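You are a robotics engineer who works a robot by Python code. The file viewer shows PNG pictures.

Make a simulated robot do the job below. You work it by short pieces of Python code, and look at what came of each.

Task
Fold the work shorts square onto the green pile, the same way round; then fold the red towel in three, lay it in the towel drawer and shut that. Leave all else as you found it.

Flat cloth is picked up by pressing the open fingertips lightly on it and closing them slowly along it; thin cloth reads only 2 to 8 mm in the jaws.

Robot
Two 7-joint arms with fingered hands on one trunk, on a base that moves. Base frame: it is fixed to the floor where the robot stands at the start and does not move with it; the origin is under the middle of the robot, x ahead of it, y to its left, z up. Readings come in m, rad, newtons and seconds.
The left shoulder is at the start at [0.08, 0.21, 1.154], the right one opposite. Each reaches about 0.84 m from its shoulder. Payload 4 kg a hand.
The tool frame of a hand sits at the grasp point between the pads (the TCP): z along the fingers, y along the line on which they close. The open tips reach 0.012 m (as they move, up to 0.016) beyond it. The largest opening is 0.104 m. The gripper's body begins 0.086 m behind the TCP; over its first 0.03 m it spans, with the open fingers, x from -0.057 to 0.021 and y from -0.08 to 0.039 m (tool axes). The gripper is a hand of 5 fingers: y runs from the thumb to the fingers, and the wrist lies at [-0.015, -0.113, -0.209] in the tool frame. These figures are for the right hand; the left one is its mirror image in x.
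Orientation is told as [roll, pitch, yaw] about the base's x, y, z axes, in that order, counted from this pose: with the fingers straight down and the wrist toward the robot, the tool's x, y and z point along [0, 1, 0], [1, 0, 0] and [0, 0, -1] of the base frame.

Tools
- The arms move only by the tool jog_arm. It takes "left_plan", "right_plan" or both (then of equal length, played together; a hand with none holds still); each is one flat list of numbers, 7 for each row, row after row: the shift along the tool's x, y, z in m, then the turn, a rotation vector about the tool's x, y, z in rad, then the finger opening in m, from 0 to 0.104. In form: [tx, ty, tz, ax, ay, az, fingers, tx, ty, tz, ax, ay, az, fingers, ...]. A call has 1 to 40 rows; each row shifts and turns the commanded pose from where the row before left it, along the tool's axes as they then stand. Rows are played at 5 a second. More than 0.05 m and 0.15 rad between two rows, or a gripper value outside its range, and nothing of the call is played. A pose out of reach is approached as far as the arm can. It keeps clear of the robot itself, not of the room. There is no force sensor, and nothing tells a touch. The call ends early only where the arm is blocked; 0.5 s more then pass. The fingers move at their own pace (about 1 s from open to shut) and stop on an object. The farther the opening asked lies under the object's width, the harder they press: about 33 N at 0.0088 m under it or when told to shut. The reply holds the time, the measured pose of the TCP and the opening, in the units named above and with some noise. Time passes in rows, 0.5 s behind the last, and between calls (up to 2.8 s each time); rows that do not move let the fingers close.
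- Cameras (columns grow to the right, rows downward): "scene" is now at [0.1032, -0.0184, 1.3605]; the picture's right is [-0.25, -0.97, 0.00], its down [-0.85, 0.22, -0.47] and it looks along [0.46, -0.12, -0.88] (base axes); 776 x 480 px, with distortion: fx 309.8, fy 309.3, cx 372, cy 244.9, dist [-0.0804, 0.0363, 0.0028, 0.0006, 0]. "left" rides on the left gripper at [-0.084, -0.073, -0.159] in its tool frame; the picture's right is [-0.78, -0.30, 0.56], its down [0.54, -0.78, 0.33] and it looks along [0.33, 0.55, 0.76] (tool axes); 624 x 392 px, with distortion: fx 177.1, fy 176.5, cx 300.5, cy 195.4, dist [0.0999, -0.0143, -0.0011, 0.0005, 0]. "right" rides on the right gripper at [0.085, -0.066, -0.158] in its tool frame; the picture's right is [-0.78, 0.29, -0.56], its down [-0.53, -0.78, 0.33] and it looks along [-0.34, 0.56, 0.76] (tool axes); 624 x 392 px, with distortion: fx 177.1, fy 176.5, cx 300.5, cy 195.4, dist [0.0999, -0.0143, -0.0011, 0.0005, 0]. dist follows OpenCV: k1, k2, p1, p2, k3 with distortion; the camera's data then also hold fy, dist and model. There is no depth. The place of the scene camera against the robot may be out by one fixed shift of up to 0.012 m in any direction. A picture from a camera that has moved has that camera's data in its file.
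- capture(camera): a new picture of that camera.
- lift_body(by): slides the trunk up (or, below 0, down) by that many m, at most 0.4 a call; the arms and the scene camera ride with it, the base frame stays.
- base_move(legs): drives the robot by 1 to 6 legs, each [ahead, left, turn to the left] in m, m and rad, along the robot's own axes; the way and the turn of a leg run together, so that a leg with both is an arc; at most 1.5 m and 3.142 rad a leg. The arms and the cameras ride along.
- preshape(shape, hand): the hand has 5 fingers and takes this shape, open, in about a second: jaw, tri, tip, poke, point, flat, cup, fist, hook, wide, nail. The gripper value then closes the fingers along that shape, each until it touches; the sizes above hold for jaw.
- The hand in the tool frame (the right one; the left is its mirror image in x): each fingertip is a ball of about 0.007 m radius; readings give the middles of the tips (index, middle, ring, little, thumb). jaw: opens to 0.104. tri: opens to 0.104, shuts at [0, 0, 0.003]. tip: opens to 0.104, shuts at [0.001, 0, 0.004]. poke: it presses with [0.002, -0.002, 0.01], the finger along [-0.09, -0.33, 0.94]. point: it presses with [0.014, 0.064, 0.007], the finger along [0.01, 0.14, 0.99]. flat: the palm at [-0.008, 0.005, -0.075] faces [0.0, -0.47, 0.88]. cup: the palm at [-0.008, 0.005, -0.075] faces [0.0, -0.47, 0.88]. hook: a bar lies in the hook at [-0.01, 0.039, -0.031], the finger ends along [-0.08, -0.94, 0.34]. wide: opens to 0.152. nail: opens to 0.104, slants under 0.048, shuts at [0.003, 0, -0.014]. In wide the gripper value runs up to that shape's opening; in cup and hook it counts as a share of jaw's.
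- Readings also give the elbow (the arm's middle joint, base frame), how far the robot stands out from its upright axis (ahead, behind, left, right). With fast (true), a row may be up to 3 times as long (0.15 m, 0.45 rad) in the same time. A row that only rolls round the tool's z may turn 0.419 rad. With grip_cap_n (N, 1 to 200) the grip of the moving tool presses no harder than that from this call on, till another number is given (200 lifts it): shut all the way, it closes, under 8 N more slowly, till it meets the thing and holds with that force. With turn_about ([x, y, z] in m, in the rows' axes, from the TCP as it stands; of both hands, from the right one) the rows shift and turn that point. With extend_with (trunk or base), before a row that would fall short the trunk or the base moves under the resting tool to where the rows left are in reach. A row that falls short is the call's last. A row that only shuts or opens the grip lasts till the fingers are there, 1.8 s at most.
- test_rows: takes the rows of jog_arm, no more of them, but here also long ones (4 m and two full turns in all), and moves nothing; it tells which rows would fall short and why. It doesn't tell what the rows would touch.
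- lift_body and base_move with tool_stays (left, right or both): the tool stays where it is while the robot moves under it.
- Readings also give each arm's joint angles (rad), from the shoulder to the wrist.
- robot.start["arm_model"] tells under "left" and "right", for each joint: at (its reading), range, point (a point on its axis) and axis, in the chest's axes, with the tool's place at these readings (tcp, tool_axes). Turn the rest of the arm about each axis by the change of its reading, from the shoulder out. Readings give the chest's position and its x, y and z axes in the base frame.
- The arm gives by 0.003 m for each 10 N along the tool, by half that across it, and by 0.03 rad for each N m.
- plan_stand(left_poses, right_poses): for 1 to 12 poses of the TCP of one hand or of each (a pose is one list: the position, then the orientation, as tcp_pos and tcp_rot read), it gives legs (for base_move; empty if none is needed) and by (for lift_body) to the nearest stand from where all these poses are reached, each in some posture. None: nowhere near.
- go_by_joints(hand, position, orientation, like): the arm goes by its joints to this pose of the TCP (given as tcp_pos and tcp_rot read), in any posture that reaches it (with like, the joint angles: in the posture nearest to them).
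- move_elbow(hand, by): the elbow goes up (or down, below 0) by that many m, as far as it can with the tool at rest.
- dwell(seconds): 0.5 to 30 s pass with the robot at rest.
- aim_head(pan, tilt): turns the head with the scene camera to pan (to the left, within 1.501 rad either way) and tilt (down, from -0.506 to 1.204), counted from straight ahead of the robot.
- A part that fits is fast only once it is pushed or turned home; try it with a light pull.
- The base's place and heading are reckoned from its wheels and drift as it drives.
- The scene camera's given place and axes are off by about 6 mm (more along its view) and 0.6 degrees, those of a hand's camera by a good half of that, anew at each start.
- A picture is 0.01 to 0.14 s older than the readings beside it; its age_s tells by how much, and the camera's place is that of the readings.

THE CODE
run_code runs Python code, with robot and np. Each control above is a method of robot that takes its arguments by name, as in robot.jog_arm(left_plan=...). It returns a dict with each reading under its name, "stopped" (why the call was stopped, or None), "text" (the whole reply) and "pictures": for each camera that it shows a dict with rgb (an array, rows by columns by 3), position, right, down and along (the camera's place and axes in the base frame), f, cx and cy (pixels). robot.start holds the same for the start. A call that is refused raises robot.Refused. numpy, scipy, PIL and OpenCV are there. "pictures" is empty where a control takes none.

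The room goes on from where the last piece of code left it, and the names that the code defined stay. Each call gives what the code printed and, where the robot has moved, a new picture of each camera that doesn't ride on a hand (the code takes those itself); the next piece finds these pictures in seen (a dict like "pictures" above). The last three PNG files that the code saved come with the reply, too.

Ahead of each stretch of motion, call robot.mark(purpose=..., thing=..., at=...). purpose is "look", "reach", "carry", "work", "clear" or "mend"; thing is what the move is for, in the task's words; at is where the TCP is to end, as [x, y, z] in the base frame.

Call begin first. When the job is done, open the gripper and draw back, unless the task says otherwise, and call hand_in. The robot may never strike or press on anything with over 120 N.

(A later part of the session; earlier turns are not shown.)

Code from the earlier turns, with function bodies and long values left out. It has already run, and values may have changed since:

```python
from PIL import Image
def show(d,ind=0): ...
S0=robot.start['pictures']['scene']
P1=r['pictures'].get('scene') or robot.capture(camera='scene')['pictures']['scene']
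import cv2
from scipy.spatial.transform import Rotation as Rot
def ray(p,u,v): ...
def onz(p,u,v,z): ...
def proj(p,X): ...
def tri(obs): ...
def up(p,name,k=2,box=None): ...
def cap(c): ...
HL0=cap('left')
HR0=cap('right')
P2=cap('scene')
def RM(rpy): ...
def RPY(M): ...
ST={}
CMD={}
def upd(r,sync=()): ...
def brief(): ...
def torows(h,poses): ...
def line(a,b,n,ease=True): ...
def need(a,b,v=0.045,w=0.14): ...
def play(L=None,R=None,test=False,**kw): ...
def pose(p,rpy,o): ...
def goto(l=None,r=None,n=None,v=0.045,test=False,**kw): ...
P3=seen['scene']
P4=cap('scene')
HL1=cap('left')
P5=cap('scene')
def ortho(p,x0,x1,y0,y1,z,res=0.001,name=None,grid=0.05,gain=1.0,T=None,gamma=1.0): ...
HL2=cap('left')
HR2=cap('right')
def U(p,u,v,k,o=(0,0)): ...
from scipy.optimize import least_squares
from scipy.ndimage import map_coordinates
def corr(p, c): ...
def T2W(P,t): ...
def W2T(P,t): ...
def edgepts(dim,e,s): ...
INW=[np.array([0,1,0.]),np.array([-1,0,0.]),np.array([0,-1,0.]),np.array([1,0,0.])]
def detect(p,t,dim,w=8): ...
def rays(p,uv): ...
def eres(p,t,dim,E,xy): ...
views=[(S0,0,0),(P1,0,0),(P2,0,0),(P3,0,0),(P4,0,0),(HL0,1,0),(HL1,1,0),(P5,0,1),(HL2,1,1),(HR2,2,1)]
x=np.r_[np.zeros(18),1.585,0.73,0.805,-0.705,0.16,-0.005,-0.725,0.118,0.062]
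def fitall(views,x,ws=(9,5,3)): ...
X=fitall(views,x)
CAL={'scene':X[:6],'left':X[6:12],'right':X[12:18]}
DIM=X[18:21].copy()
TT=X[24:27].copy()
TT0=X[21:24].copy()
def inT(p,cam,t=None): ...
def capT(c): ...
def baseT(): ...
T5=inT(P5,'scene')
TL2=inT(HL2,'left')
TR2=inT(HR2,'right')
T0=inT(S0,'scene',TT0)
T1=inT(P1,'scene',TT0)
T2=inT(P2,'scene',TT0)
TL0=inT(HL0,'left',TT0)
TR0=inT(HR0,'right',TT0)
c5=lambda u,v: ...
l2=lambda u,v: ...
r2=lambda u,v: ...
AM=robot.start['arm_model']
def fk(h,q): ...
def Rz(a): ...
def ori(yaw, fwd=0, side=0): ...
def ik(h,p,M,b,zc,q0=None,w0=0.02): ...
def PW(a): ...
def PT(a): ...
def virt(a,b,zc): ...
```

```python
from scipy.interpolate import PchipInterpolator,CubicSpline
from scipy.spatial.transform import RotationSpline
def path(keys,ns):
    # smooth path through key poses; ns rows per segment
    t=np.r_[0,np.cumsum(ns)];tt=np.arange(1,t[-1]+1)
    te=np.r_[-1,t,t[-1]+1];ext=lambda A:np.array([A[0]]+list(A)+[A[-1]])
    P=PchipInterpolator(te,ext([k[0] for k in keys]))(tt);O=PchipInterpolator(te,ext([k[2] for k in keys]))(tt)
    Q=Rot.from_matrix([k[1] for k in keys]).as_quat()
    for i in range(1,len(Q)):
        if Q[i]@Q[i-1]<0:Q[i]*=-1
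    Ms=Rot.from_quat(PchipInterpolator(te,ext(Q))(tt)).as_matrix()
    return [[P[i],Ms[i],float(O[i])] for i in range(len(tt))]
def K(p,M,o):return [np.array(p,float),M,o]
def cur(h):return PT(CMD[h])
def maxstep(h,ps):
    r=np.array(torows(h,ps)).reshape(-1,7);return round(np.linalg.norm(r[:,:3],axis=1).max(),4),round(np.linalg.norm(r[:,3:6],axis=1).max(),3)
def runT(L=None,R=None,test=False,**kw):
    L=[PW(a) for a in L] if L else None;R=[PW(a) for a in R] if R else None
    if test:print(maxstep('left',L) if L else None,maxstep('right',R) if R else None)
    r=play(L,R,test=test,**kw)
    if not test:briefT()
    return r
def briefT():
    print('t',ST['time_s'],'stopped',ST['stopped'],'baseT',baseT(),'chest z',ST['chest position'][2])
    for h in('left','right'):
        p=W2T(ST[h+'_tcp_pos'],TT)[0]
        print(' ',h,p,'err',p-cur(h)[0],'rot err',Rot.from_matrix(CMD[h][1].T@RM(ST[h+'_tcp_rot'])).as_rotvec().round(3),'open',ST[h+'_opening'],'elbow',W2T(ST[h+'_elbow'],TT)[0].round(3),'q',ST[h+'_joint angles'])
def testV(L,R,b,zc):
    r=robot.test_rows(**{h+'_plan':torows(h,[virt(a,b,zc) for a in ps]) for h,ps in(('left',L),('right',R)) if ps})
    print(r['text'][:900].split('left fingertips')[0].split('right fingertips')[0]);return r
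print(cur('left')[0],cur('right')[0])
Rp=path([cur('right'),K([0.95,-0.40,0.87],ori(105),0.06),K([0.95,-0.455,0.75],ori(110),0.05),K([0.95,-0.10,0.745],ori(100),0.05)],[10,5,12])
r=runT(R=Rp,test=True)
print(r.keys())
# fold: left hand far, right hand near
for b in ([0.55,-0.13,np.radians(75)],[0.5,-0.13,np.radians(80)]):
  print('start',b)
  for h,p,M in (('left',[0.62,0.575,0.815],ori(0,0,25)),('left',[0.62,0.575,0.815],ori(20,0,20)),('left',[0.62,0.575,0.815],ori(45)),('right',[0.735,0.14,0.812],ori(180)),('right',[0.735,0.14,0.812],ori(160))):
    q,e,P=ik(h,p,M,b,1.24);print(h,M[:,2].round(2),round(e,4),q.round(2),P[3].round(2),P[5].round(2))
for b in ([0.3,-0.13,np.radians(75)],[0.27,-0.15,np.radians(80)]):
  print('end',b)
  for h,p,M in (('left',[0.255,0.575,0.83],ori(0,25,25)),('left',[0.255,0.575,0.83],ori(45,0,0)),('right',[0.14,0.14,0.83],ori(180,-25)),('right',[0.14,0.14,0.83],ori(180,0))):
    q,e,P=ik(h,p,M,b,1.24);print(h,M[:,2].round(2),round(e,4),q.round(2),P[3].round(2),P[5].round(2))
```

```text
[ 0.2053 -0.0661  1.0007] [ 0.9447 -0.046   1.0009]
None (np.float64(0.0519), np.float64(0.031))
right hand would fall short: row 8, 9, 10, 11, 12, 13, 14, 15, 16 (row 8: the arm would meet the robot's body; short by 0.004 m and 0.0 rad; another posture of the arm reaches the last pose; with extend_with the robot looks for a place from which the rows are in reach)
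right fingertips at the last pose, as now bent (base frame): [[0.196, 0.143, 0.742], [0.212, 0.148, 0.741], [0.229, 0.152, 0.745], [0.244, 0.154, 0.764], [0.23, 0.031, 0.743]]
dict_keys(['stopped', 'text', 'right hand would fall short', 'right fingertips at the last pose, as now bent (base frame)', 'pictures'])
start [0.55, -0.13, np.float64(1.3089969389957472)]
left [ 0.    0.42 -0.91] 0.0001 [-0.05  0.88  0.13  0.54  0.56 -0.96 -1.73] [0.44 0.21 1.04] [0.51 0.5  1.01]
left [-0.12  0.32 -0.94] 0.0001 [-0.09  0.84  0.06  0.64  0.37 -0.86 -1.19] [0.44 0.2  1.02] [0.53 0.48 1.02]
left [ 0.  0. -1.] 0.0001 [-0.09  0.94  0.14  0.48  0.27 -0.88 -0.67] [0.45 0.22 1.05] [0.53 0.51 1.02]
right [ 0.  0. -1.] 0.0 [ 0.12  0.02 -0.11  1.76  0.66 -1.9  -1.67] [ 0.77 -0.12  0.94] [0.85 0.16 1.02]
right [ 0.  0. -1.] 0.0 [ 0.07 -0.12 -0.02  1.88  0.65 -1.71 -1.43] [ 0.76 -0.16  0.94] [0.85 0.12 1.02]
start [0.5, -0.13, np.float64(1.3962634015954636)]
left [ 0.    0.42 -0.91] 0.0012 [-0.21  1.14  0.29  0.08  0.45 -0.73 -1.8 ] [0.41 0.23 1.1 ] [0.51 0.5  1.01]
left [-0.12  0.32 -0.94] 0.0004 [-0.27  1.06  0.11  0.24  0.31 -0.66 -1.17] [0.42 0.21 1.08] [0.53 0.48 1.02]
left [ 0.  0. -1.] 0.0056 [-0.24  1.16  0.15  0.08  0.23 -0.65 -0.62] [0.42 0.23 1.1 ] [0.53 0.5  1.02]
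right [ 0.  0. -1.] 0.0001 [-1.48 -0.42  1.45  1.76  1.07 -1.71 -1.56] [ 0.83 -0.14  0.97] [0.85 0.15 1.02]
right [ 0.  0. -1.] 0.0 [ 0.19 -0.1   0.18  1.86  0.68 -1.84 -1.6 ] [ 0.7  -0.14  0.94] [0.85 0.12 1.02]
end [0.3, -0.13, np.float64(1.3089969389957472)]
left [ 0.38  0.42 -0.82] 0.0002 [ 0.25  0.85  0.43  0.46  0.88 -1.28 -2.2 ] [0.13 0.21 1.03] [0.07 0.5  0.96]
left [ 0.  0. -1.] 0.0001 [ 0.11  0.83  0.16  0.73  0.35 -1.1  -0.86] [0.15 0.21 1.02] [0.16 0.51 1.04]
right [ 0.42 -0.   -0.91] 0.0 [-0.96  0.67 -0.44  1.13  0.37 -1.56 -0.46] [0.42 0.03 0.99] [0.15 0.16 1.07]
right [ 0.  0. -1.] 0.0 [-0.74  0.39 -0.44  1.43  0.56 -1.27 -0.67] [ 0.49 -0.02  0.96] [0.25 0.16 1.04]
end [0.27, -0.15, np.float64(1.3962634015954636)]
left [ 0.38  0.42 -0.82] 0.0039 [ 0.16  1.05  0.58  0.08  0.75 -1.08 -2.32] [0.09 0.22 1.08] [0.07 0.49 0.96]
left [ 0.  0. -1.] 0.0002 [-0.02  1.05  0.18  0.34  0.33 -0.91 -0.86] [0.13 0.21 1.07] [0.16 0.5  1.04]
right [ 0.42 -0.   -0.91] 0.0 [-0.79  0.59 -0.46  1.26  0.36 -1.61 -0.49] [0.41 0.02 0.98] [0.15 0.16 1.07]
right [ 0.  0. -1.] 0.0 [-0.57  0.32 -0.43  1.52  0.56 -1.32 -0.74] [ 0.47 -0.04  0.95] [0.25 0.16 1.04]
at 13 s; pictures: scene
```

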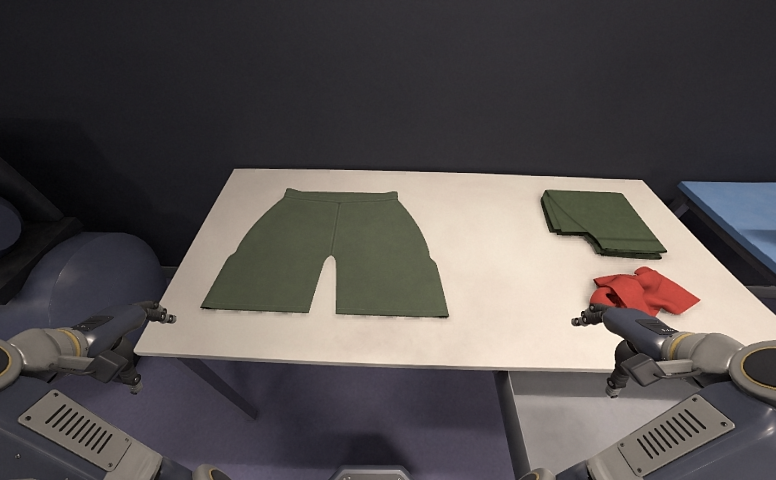

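```python
for x0,yaw in ((1.03,110),(1.05,135),(1.0,150),(1.05,90)):
    Rp=path([cur('right'),K([x0,-0.40,0.87],ori(yaw),0.06),K([x0,-0.455,0.75],ori(yaw),0.05),K([x0,-0.10,0.745],ori(yaw),0.05)],[11,5,12])
    print(x0,yaw);testV(None,Rp,baseT(),1.2739)
# fold stands
def foldtest(b1,b2,zc):
    Ls=[K([0.62,0.575,0.88],ori(15,0,20),0.05),K([0.62,0.575,0.812],ori(15,0,20),0.05),K([0.53,0.575,0.93],ori(15,0,20),0)]
    Rs=[K([0.735,0.14,0.88],ori(180),0.05),K([0.735,0.14,0.812],ori(180),0.05),K([0.56,0.14,1.02],ori(180),0)]
    testV(Ls,Rs,b1,zc)
    d=np.array([b2[0]-b1[0],b2[1]-b1[1],0])
    Le=[K(Ls[-1][0]+d,Ls[-1][1],0),K([0.255,0.575,0.83],ori(15,20,20),0)]
    Re=[K(Rs[-1][0]+d,Rs[-1][1],0),K([0.14,0.14,0.83],ori(180,-20),0)]
    testV(Le,Re,b2,zc)
for zc in (1.274,1.22):
  for hd in (75,68):
    print('---',zc,hd);foldtest([0.54,-0.13,np.radians(hd)],[0.31,-0.13,np.radians(hd)],zc)
```

```text
1.03 110
right hand would fall short: row 4, 5, 6, 7, 8, 9, 10 (row 4: joint 1, 6 at its end (1 is at the shoulder); short by 0.011 m and 0.017 rad; another posture of the arm reaches the last pose; with extend_with the robot looks for a place from which the rows are in reach)

1.05 135
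right hand would fall short: row 4, 5, 6, 7, 8, 9, 10, 11 (row 4: joint 1, 6 at its end (1 is at the shoulder); short by 0.022 m and 0.052 rad; another posture of the arm reaches the last pose; with extend_with the robot looks for a place from which the rows are in reach)

1.0 150
right hand would fall short: row 4, 5, 6, 7, 8, 9, 10, 11 (row 4: joint 1, 6 at its end (1 is at the shoulder); short by 0.029 m and 0.087 rad; another posture of the arm reaches the last pose; with extend_with the robot looks for a place from which the rows are in reach)

1.05 90
right hand would fall short: row 5, 6, 7, 8, 9 (row 5: joint 1, 6 at its end (1 is at the shoulder); short by 0.035 m and 0.0 rad; another posture of the arm reaches the last pose; with extend_with the robot looks for a place from which the rows are in reach)

--- 1.274 75
every row is in reach

every row is in reach

--- 1.274 68
every row is in reach

every row is in reach

--- 1.22 75
every row is in reach

every row is in reach

--- 1.22 68
every row is in reach

every row is in reach
at 13 s; pictures: scene
```

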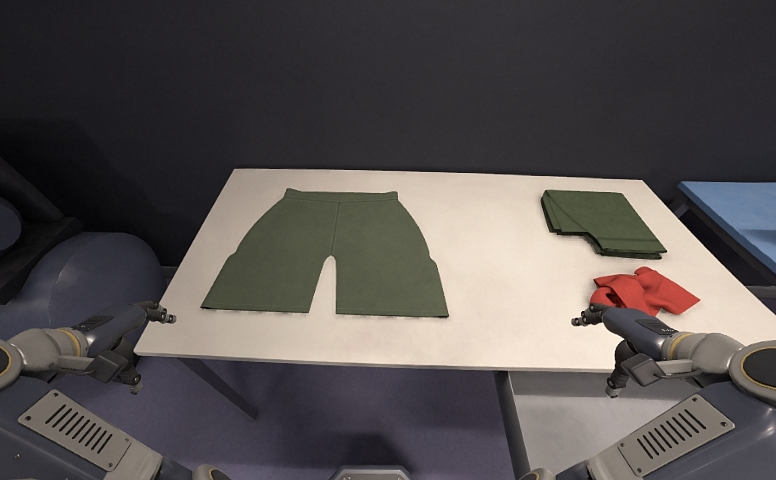

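```python
def ride(a,b0,b1):
    Rr=Rz(b1[2]-b0[2]);return [Rr@(a[0]-[b0[0],b0[1],0])+[b1[0],b1[1],0],Rr@a[1],a[2]]
for b in ([0.583,-0.384,np.radians(70)],[0.60,-0.46,np.radians(70)],[0.60,-0.50,np.radians(70)]):
    s=ride(cur('right'),baseT(),b);print(b,s[0])
    Rp=path([s,K([0.97,-0.42,0.85],ori(90),0.06),K([0.97,-0.455,0.75],ori(90),0.05),K([0.97,-0.10,0.745],ori(90),0.05)],[8,4,12])
    testV(None,Rp,b,1.2739)
```

```text
[0.583, -0.384, np.float64(1.2217304763960306)] [ 1.0435 -0.2017  1.0009]
every row is in reach

[0.6, -0.46, np.float64(1.2217304763960306)] [ 1.0605 -0.2777  1.0009]
every row is in reach

[0.6, -0.5, np.float64(1.2217304763960306)] [ 1.0605 -0.3177  1.0009]
every row is in reach
at 13 s; pictures: scene
```

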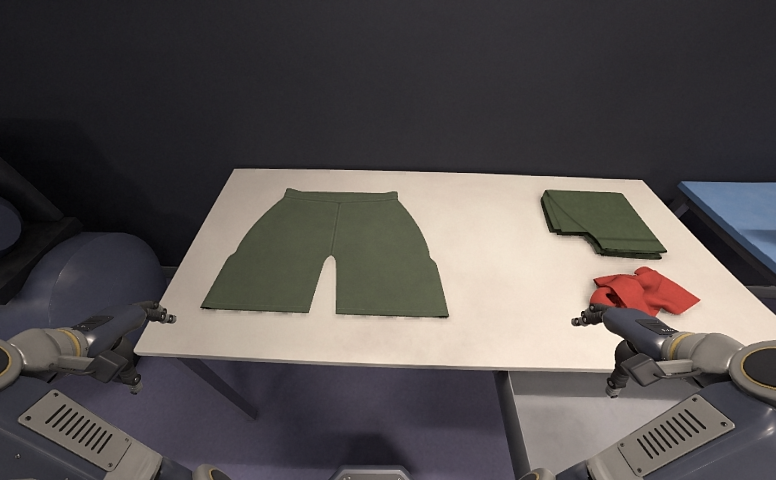

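```python
def leg(b0,b1):
    d=Rz(-b0[2])[:2,:2]@(np.array(b1[:2])-b0[:2]);th=b1[2]-b0[2]
    if abs(th)>1e-4:
        s,c=np.sin(th)/th,(1-np.cos(th))/th;d=np.linalg.solve([[s,-c],[c,s]],d)
    return [float(d[0]),float(d[1]),float(th)]
def register(cams=('scene','left','right'),ws=(12,6,3)):
    global TT
    ps=[corr(cap(c),CAL[c]) for c in cams];t=TT.copy()
    for w in ws:
        D=[]
        for p in ps:
            d=detect(p,t,DIM,w);D.append((d[:,0].astype(int),rays(p,d[:,1:])) if len(d) else None)
        F=lambda t:np.concatenate([eres(p,t,DIM,*d) for p,d in zip(ps,D) if d])
        s=least_squares(lambda t:np.r_[F(t),(t-TT)/0.1],t,loss='cauchy',f_scale=0.5,x_scale=0.01);t=s.x
    print('register: change',t-TT,'n',[None if d is None else np.bincount(d[0],minlength=4).tolist() for d in D],'med',np.median(np.abs(F(t))).round(3))
    TT=t;print('baseT',baseT(),np.degrees(baseT()[2]).round(1))
def drive(*bs,reg=True,**kw):
    b=baseT();legs=[]
    for n in bs:
        n=[n[0],n[1],np.radians(n[2])];legs.append(leg(b,n));b=np.array(n)
    r=robot.base_move(legs=legs,**kw);upd(r,('left','right'))
    print('legs',np.round(legs,3).tolist(),'stopped',r['stopped'],'odo baseT',baseT())
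    extra=[l for l in r['text'].split('\n') if not l.startswith(('left_','right_','time_s','trunk','robot x','stands','chest','head'))]
    if extra:print(extra)
    if reg:register()
    return r
def mark(purpose,thing,at): robot.mark(purpose=purpose,thing=thing,at=[round(float(v),3) for v in T2W(at,TT)[0]])
mark('reach','towel drawer',[0.97,-0.455,0.75])
drive([0.583,-0.384,70])
T6=capT('scene')
ortho(T6,0.7,1.65,-0.55,0.1,0.774,0.001,'o1.png')
briefT()
```

```text
legs [[0.0, -0.0, -0.374]] stopped None odo baseT [ 0.5826 -0.3843  1.2012]
register: change [ 0.0099  0.0121 -0.0201] n [[58, 35, 70, 19], [27, 0, 33, 10], [22, 28, 7, 0]] med 0.162
baseT [ 0.5798 -0.3841  1.2213] 70.0
t 14.8 stopped None baseT [ 0.5798 -0.3841  1.2213] chest z 1.2739
  left [0.3474 0.051  1.0011] err [0. 0. 0.] rot err [0. 0. 0.] open 0.1037 elbow [ 0.413 -0.198  0.976] q [0.538, 0.192, 0.408, 2.224, 0.478, -1.953, -0.67]
  right [ 1.0425 -0.2019  1.0005] err [0. 0. 0.] rot err [0. 0. 0.] open 0.1037 elbow [ 0.832 -0.352  0.976] q [0.569, 0.19, 0.372, 2.222, 0.483, -1.951, -0.665]
at 15 s; pictures: scene, o1.png
```

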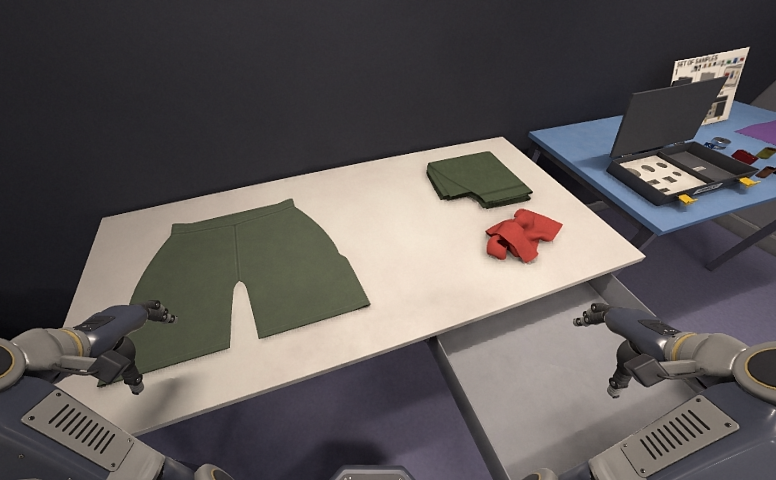

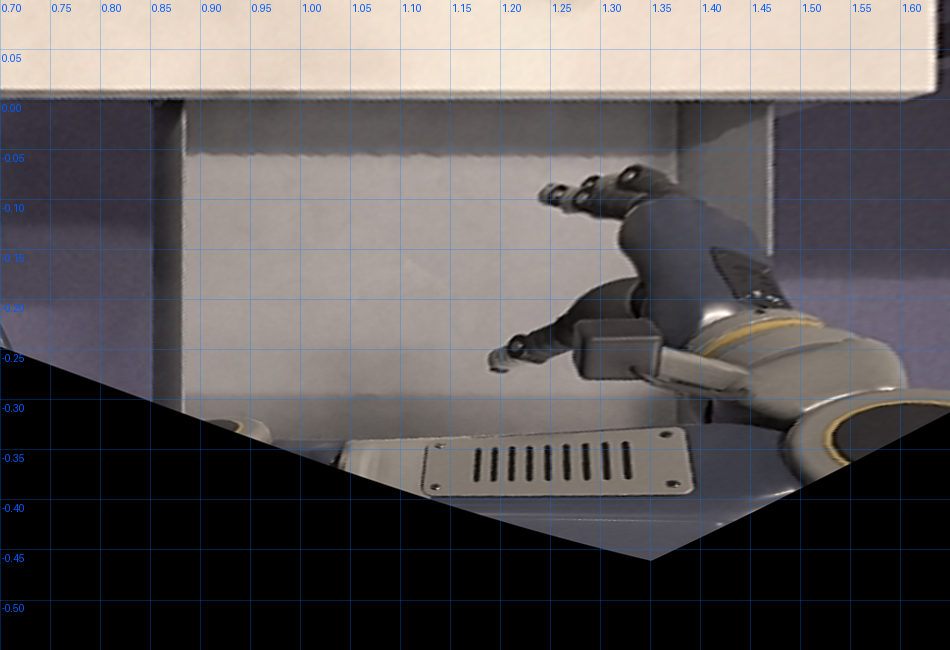

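```python
Rp=path([cur('right'),K([0.985,-0.43,0.85],ori(88),0.06),K([0.97,-0.455,0.745],ori(90),0.05)],[8,4])
runT(R=Rp,test=True)
runT(R=Rp)
print(ST['right_fingertips'])
H=capT('right');up(H,'r.png',2)
```

```text
None (np.float64(0.0477), np.float64(0.055))
every row is in reach
right fingertips at the last pose, as now bent (base frame): [[0.253, -0.214, 0.742], [0.27, -0.213, 0.741], [0.287, -0.212, 0.745], [0.302, -0.213, 0.764], [0.265, -0.331, 0.743]]
t 17.7 stopped None baseT [ 0.5798 -0.3841  1.2213] chest z 1.2735
  left [0.3464 0.0509 1.0009] err [-0.001  -0.0002 -0.0002] rot err [-0.001 -0.002  0.   ] open 0.1037 elbow [ 0.412 -0.198  0.976] q [0.538, 0.194, 0.408, 2.224, 0.478, -1.953, -0.67]
  right [ 0.9692 -0.4546  0.7443] err [-0.0008  0.0004 -0.0007] rot err [-0.002  0.002  0.005] open 0.0493 elbow [ 0.702 -0.483  1.01 ] q [0.328, -0.475, 1.147, 1.503, 1.052, -1.559, -1.972]
[[0.0064, 0.0321, 0.0038], [-0.0114, 0.0326, 0.0038], [-0.0268, 0.0336, 0.0], [-0.0426, 0.0354, -0.0124], [-0.0002, -0.0332, 0.0028]]
at 18 s; pictures: scene, r.png
```

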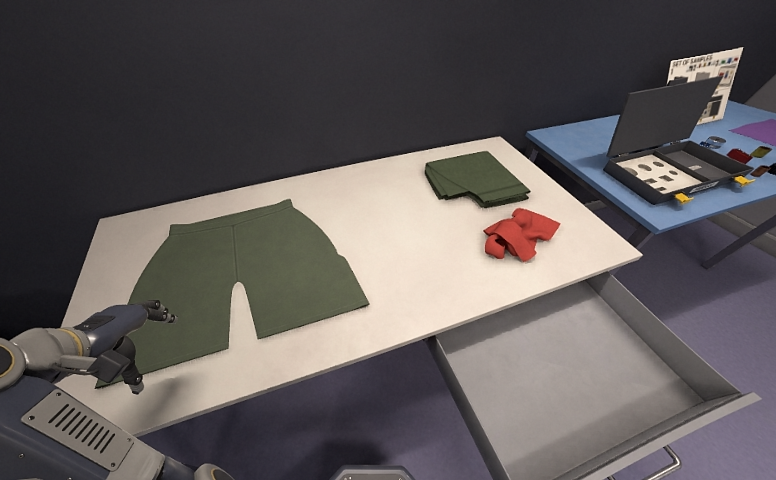

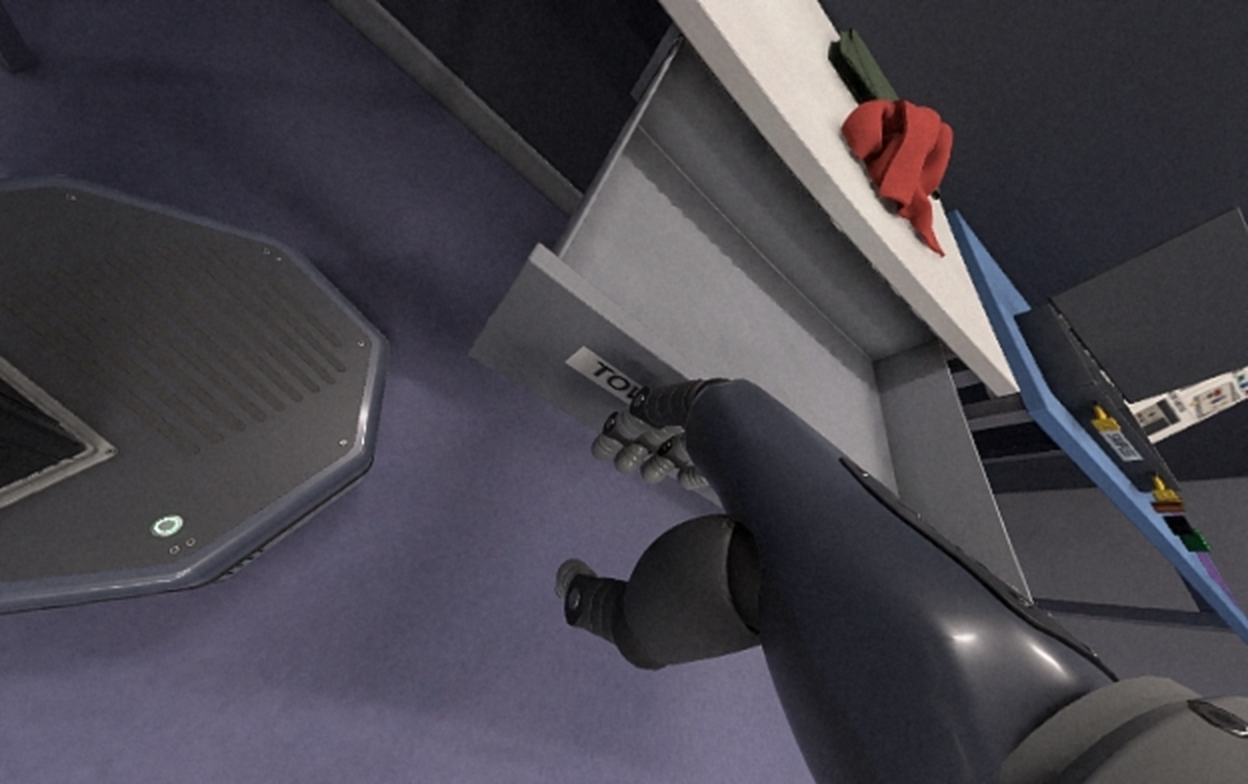

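```python
Tn=inT(seen['scene'],'scene')
print('front corner',onz(*U(H,541,243,2),0.774),'back floor corner',onz(*U(H,640,127,2),0.672),onz(*U(H,873,359,2),0.672))
b=baseT()
for z in (0.15,0.2,0.25,0.3):
    print(z,[ (Rz(-b[2])@(onz(*U(H,u,v,2),z)-[b[0],b[1],0])).round(3) for u,v in((115,452),(385,340),(280,240))])
mark('work','towel drawer',[0.97,-0.11,0.745])
Rp=path([cur('right'),K([0.97,-0.40,0.745],ori(90),0.05),K([0.97,-0.11,0.745],ori(90),0.05)],[3,14])
runT(R=Rp)
H=capT('right');up(H,'r.png',2)
T7=capT('scene');ortho(T7,0.7,1.65,-0.3,0.1,0.774,0.001,'o1.png')
```

```text
front corner [ 0.8772 -0.3625  0.774 ] back floor corner [0.9013 0.0554 0.672 ] [1.4832 0.0699 0.672 ]
0.15 [array([-0.071, -0.053,  0.15 ]), array([ 0.271, -0.067,  0.15 ]), array([0.262, 0.166, 0.15 ])]
0.2 [array([-0.067, -0.071,  0.2  ]), array([ 0.251, -0.084,  0.2  ]), array([0.243, 0.133, 0.2  ])]
0.25 [array([-0.064, -0.089,  0.25 ]), array([ 0.232, -0.101,  0.25 ]), array([0.225, 0.1  , 0.25 ])]
0.3 [array([-0.06 , -0.107,  0.3  ]), array([ 0.213, -0.118,  0.3  ]), array([0.206, 0.068, 0.3  ])]
t 21.5 stopped None baseT [ 0.5798 -0.3841  1.2213] chest z 1.2735
  left [0.3464 0.0509 1.0009] err [-0.001  -0.0002 -0.0002] rot err [-0.001 -0.002  0.   ] open 0.1037 elbow [ 0.413 -0.198  0.976] q [0.538, 0.194, 0.408, 2.224, 0.478, -1.953, -0.67]
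  right [ 0.9688 -0.1107  0.7452] err [-0.0012 -0.0007  0.0002] rot err [-0.009  0.    -0.   ] open 0.0503 elbow [ 0.764 -0.431  0.98 ] q [0.304, -0.148, 0.168, 1.564, 0.579, -1.011, -1.026]
at 21 s; pictures: scene, r.png, o1.png
```

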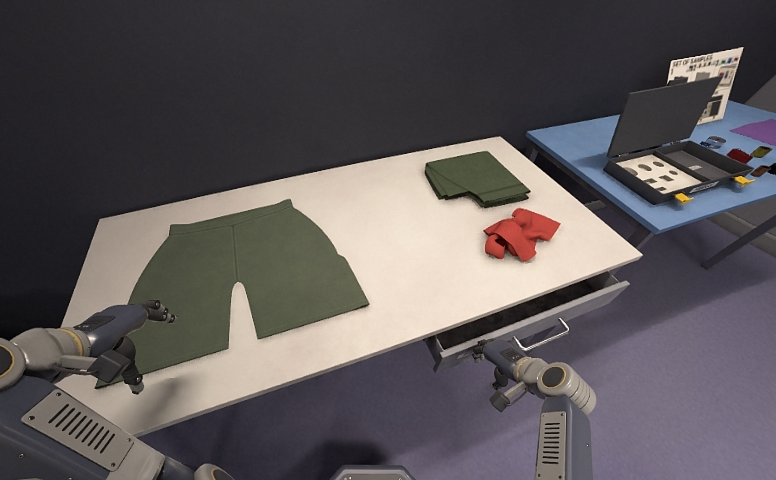

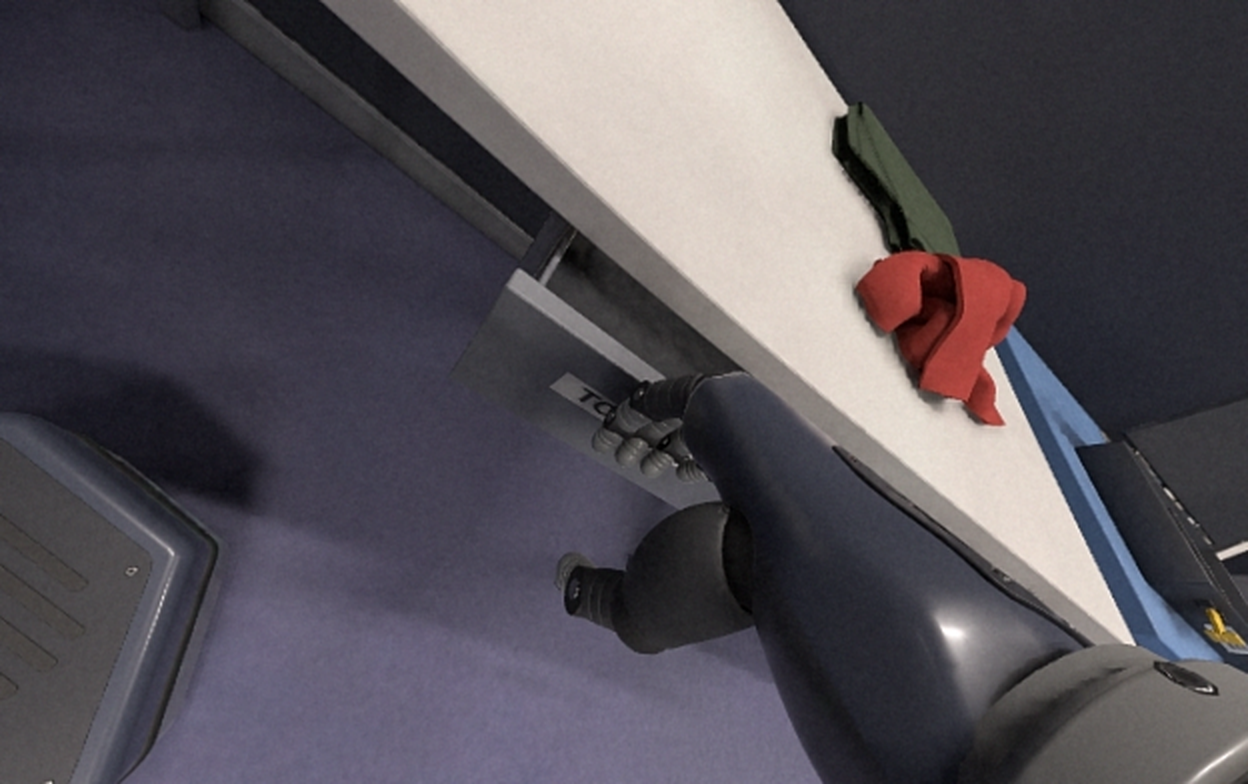

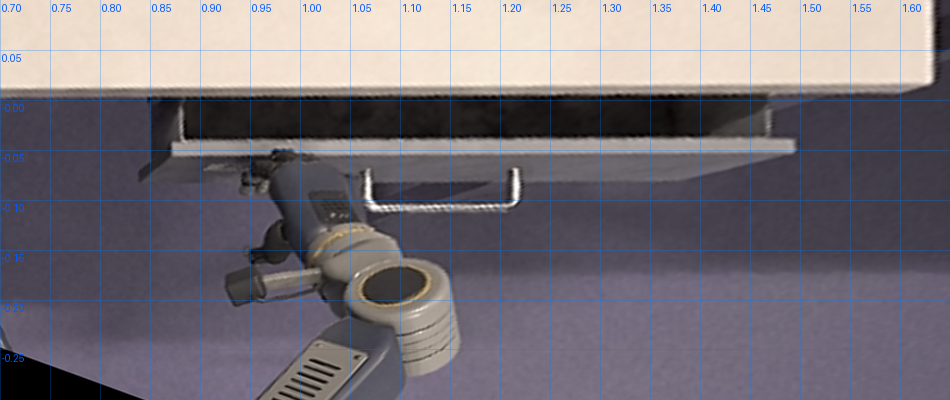

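```python
register()
b0=baseT();b1=np.array([0.54,-0.11,np.radians(70)]);zc=1.2735
GL=K([0.612,0.572,0.875],ori(8,0,6),0.05);GR=K([0.733,0.139,0.875],ori(176),0.05)
for z in (1.2735,1.24):
  for h,g in(('left',GL),('right',GR)):
    q,e,P=ik(h,g[0]-[0,0,0.063],g[1],b1,z);print(z,h,round(e,4),q.round(2),P[3].round(2),P[5].round(2))
  for h,g in(('left',K([0.25,0.575,0.83],ori(8,25,15),0)),('right',K([0.135,0.139,0.83],ori(176,-25),0))):
    q,e,P=ik(h,g[0],g[1],[0.28,-0.11,b1[2]],z);print(z,'end',h,round(e,4),q.round(2),P[3].round(2),P[5].round(2))
l=ride(GL,b1,b0);r_=ride(GR,b1,b0);l[0][2]=r_[0][2]=0.91
Lp=path([cur('left'),l],[18])
Rp=path([cur('right'),K([0.955,-0.145,0.83],ori(105),0.05),K([0.90,-0.145,0.90],ori(135),0.05),r_],[5,5,8])
runT(Lp,Rp,test=True)
```

```text
register: change [-0.002  -0.0046  0.0073] n [[58, 35, 70, 18], [27, 0, 32, 11], [34, 19, 8, 0]] med 0.154
baseT [ 0.5792 -0.3839  1.2139] 69.6
1.2735 left 0.0003 [ 0.06  0.98  0.23  0.31  0.47 -1.04 -1.53] [0.44 0.26 1.09] [0.5  0.55 1.02]
1.2735 right 0.0 [ 0.02 -0.03 -0.05  1.69  0.64 -1.79 -1.72] [ 0.75 -0.14  0.97] [0.85 0.15 1.02]
1.2735 end left 0.0001 [ 0.3   0.74  0.42  0.57  0.87 -1.27 -2.03] [0.13 0.22 1.04] [0.07 0.51 0.97]
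1.2735 end right 0.0 [-1.    0.61 -0.49  1.13  0.36 -1.48 -0.41] [0.42 0.02 1.02] [0.15 0.15 1.07]
1.24 left 0.0001 [ 0.05  0.94  0.17  0.48  0.48 -1.15 -1.44] [0.44 0.26 1.05] [0.5  0.55 1.02]
1.24 right 0.0001 [ 0.04 -0.01 -0.07  1.78  0.66 -1.88 -1.64] [ 0.76 -0.13  0.94] [0.85 0.15 1.02]
1.24 end left 0.0001 [ 0.29  0.71  0.38  0.72  0.89 -1.33 -1.91] [0.13 0.22 1.  ] [0.07 0.51 0.97]
1.24 end right 0.0 [-0.98  0.64 -0.51  1.2   0.38 -1.58 -0.38] [0.41 0.03 0.99] [0.15 0.15 1.07]
(np.float64(0.0334), np.float64(0.092)) (np.float64(0.0241), np.float64(0.117))
every row is in reach
left fingertips at the last pose, as now bent (base frame): [[-0.035, 0.469, 0.907], [-0.037, 0.486, 0.908], [-0.039, 0.502, 0.914], [-0.045, 0.514, 0.934], [-0.151, 0.453, 0.909]]
right fingertips at the last pose, as now bent (base frame): [[0.017, 0.032, 0.907], [0.016, 0.049, 0.907], [0.016, 0.065, 0.911], [0.015, 0.081, 0.923], [0.082, 0.036, 0.908]]
at 21 s; pictures: scene
```

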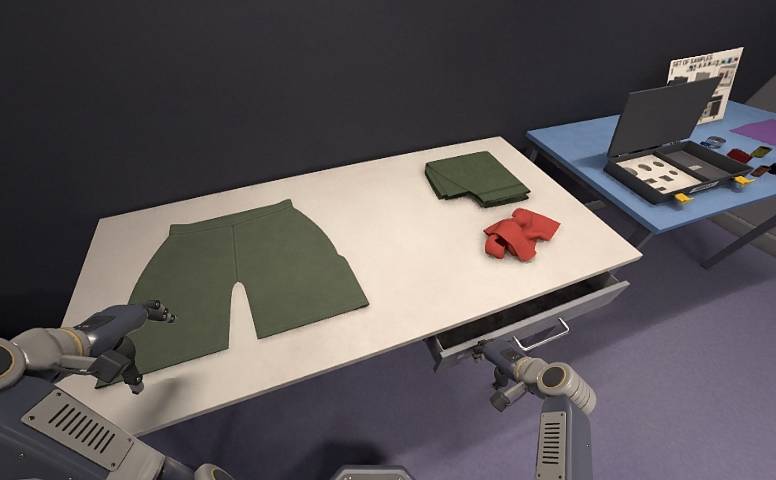

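```python
mark('reach','work shorts',[0.733,0.139,0.88])
runT(Lp,Rp)
upd(robot.lift_body(by=-0.03),('left','right'))
drive([0.54,-0.11,70],reg=False)
upd(robot.aim_head(pan=0.15,tilt=1.05))
register();briefT()
HL=capT('left');HR=capT('right');T8=capT('scene')
up(HL,'l.png',2);up(HR,'r.png',2);ortho(T8,0.05,0.95,-0.15,0.7,0.808,0.001,'o1.png')
```

```text
t 26.6 stopped None baseT [ 0.5792 -0.3839  1.2139] chest z 1.2738
  left [0.6557 0.2969 0.9103] err [-0.0009 -0.0007  0.0003] rot err [-0.004 -0.004  0.003] open 0.0505 elbow [ 0.469 -0.015  1.079] q [0.106, 0.932, 0.0, 0.714, 0.579, -1.328, -1.278]
  right [ 0.7729 -0.1367  0.9105] err [-0.0012 -0.0003  0.0005] rot err [-0.002 -0.002 -0.003] open 0.0504 elbow [ 0.829 -0.39   0.974] q [0.782, 0.105, -0.876, 1.948, 0.805, -2.005, -1.41]
legs [[0.243, 0.131, 0.008]] stopped None odo baseT [ 0.5402 -0.1093  1.2189]
register: change [-0.0029  0.0046 -0.0026] n [[48, 27, 57, 13], [0, 3, 37, 0], [30, 0, 20, 35]] med 0.123
baseT [ 0.5432 -0.1126  1.2215] 70.0
t 31.4 stopped None baseT [ 0.5432 -0.1126  1.2215] chest z 1.2438
  left [0.6143 0.5711 0.8803] err [ 0.      0.0001 -0.0003] rot err [0. 0. 0.] open 0.0505 elbow [0.431 0.257 1.049] q [0.103, 0.93, 0.007, 0.717, 0.574, -1.332, -1.279]
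  right [0.7357 0.1387 0.8807] err [ 0.0001  0.0001 -0.0001] rot err [0. 0. 0.] open 0.0504 elbow [ 0.795 -0.114  0.944] q [0.798, 0.105, -0.892, 1.95, 0.808, -2.005, -1.408]
at 31 s; pictures: scene, l.png, r.png, o1.png
```

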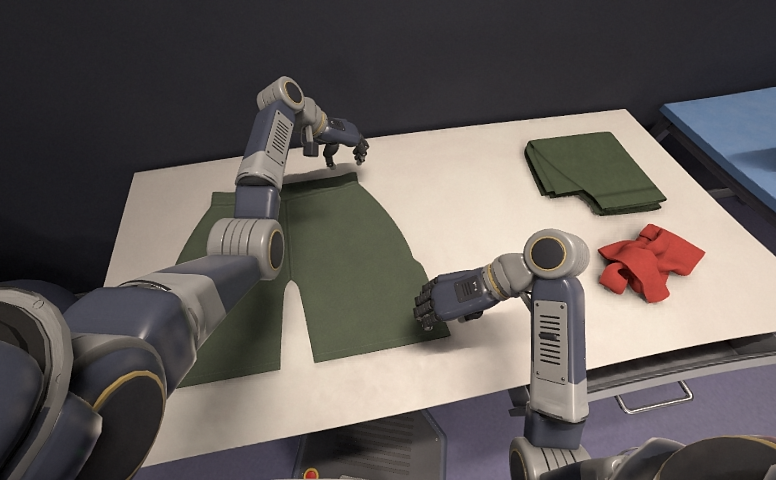

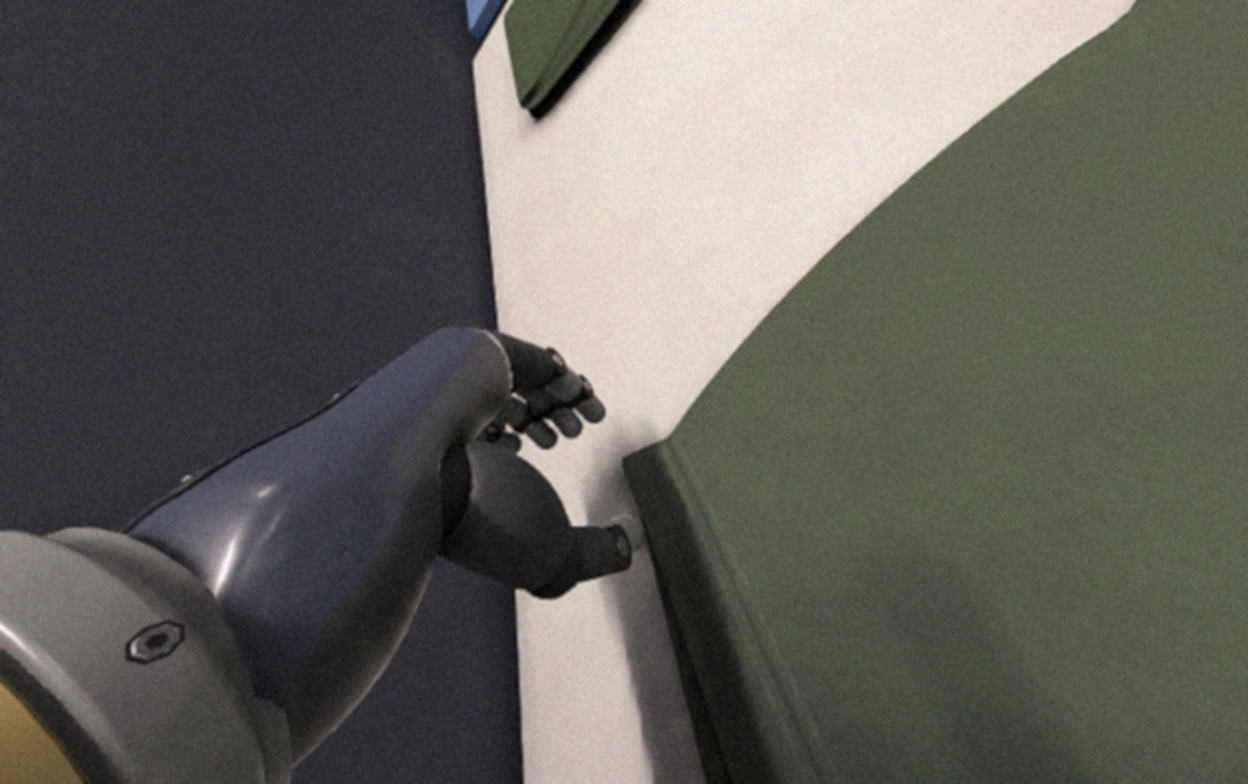

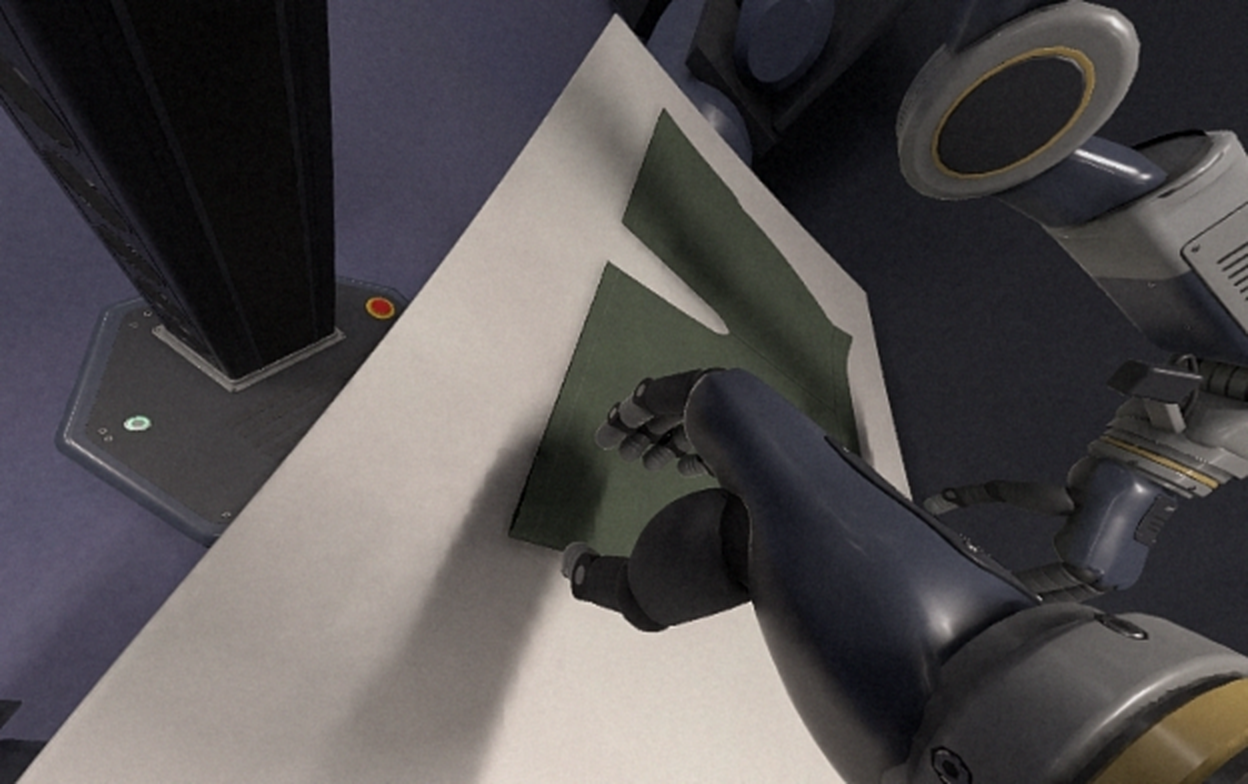

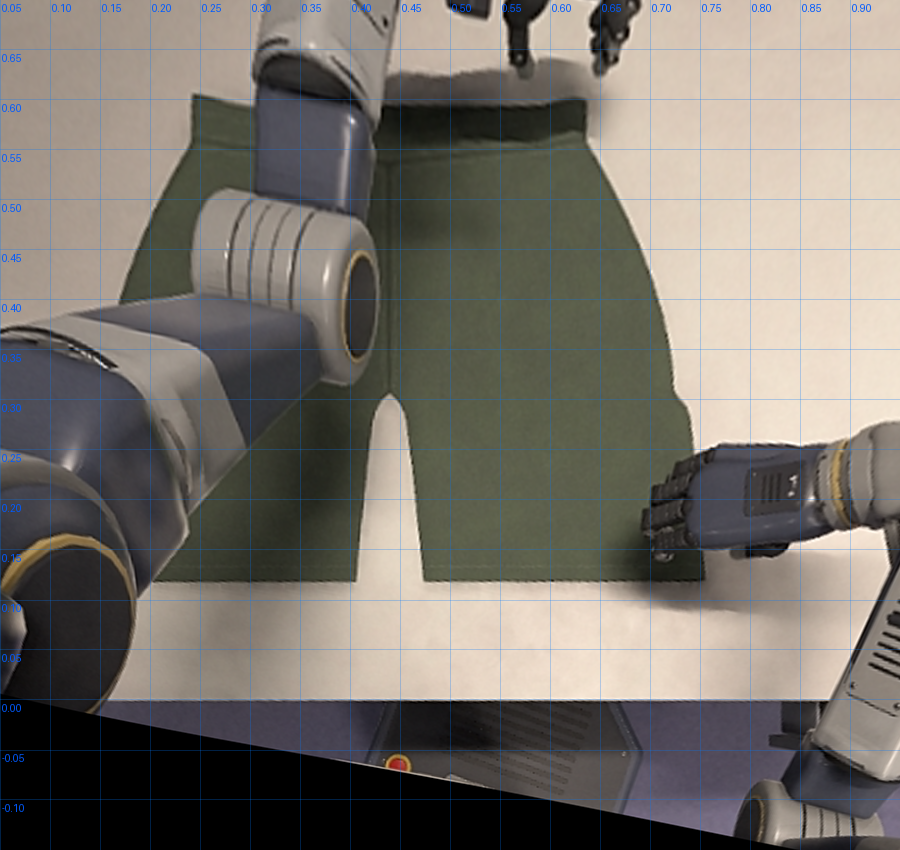

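```python
print('hemRo',tri([U(HR,510,536,2),U(T5,1294,706,5,(190,175)),U(TR2,503,336,2.5)]),onz(*U(HR,510,536,2),0.808))
print('hemRi',tri([U(HR,608,262,2),U(T5,731,693,5,(190,175)),U(TL2,1129,234,2.5)]))
print('hemLi',tri([U(HR,623,220,2),U(T5,594,688,5,(190,175)),U(TL2,1026,302,2.5)]))
print('hemLo',tri([U(HR,664,109,2),U(T5,52,662,5,(190,175)),U(TL2,748,484,2.5)]))
print('wR',tri([U(HL,623,459,2),U(T5,1036,85,5,(190,175)),U(TR2,637,47,2.5),(T8,355,172)]))
print('wR low',tri([U(HL,669,437,2),U(T5,1040,124,5,(190,175)),(T8,358,182)]))
print('wL',tri([U(HR,852,337,2),U(T5,485,68,5,(190,175)),(T8,213,192.5)]))
def tips(h):
    p=W2T(ST[h+'_tcp_pos'],TT)[0];M=Rz(-TT[2])@RM(ST[h+'_tcp_rot']);return p+np.array(ST[h+'_fingertips'])@M.T
print(tips('left'),tips('right'))
```

```text
hemRo (array([0.7571, 0.1271, 0.7992]), [0.003339559047950807, 0.0015879167111468855, 0.0025999797003552713]) [0.7617 0.1236 0.808 ]
hemRi (array([0.4771, 0.1217, 0.8038]), [0.0022500291978992033, 0.004202419225694225, 0.003060731552648694])
hemLi (array([0.4078, 0.1199, 0.8072]), [0.001788710345001312, 0.0033612390524645885, 0.0025412741780974296])
hemLo (array([0.1273, 0.1207, 0.8091]), [0.001288912193908675, 0.004278420576339636, 0.003639546306099212])
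wR (array([0.6349, 0.6004, 0.8078]), [0.0011434988504055261, 0.0016152001081425962, 0.0011247077491118153, 0.000950122088166929])
wR low (array([0.6361, 0.5592, 0.8096]), [0.00030269327004756665, 0.0005835990195593012, 0.0008658445132978807])
wL (array([0.2476, 0.6001, 0.8158]), [0.005181326660386489, 0.002790983549035552, 0.003259896820002427])
[[0.6464 0.5702 0.8767]
 [0.6442 0.5872 0.877 ]
 [0.6424 0.6028 0.883 ]
 [0.643  0.6172 0.8969]
 [0.5815 0.5665 0.8771]] [[0.7032 0.1345 0.877 ]
 [0.7029 0.1522 0.8771]
 [0.7039 0.1677 0.8808]
 [0.7031 0.1835 0.8933]
 [0.7688 0.1368 0.8778]]
at 31 s; pictures: none, as the robot has not moved
```

```python
mark('reach','work shorts',[0.7365,0.141,0.812])
GL=K([0.616,0.577,0.8135],ori(5,-3,3),0.05);GR=K([0.7365,0.141,0.8135],ori(178,3),0.05)
runT(path([cur('left'),K(GL[0]+[0,0,0.012],GL[1],0.05),GL],[3,3]),path([cur('right'),K(GR[0]+[0,0,0.012],GR[1],0.05),GR],[3,3]))
print(tips('left'),tips('right'));print(ST['left_fingertips'],ST['right_fingertips'])
def hands(k=3,box=(200,110,440,370)):
    global HL,HR
    HL=capT('left');HR=capT('right')
    a=Image.fromarray(HL['rgb']).crop(box);b=Image.fromarray(HR['rgb']).crop(box)
    I=Image.new('RGB',(a.width*2,a.height));I.paste(a,(0,0));I.paste(b,(a.width,0))
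    I=I.resize((I.width*k,I.height*k),Image.LANCZOS);I=Image.fromarray((255*(np.array(I)/255.)**0.7).astype(np.uint8));I.save('h.png')
hands()
```

```text
t 32.9 stopped None baseT [ 0.5432 -0.1126  1.2215] chest z 1.2439
  left [0.6165 0.5774 0.8137] err [0.0005 0.0004 0.0002] rot err [-0.003 -0.001  0.001] open 0.0504 elbow [0.44  0.284 1.088] q [0.094, 1.093, 0.014, 0.218, 0.597, -1.126, -1.471]
  right [0.7368 0.1413 0.8141] err [0.0003 0.0003 0.0006] rot err [ 0.001 -0.002 -0.   ] open 0.0505 elbow [ 0.765 -0.126  0.944] q [0.84, 0.003, -0.852, 1.751, 0.709, -1.899, -1.684]
[[0.6483 0.5747 0.8087]
 [0.6469 0.5918 0.8081]
 [0.6462 0.6077 0.8133]
 [0.6481 0.6228 0.8264]
 [0.5834 0.5743 0.8123]] [[0.7043 0.136  0.8119]
 [0.7036 0.1538 0.8121]
 [0.7042 0.1692 0.8159]
 [0.7036 0.185  0.8284]
 [0.7698 0.1403 0.8096]]
[[-0.0056, 0.0317, 0.0032], [0.0115, 0.0318, 0.0046], [0.0277, 0.0322, 0.0002], [0.0432, 0.0348, -0.0122], [-0.0004, -0.0331, 0.003]] [[0.0064, 0.0321, 0.0038], [-0.0113, 0.0335, 0.0037], [-0.0268, 0.0336, 0.0], [-0.0426, 0.0354, -0.0124], [-0.0002, -0.0332, 0.0028]]
at 33 s; pictures: scene, h.png
```

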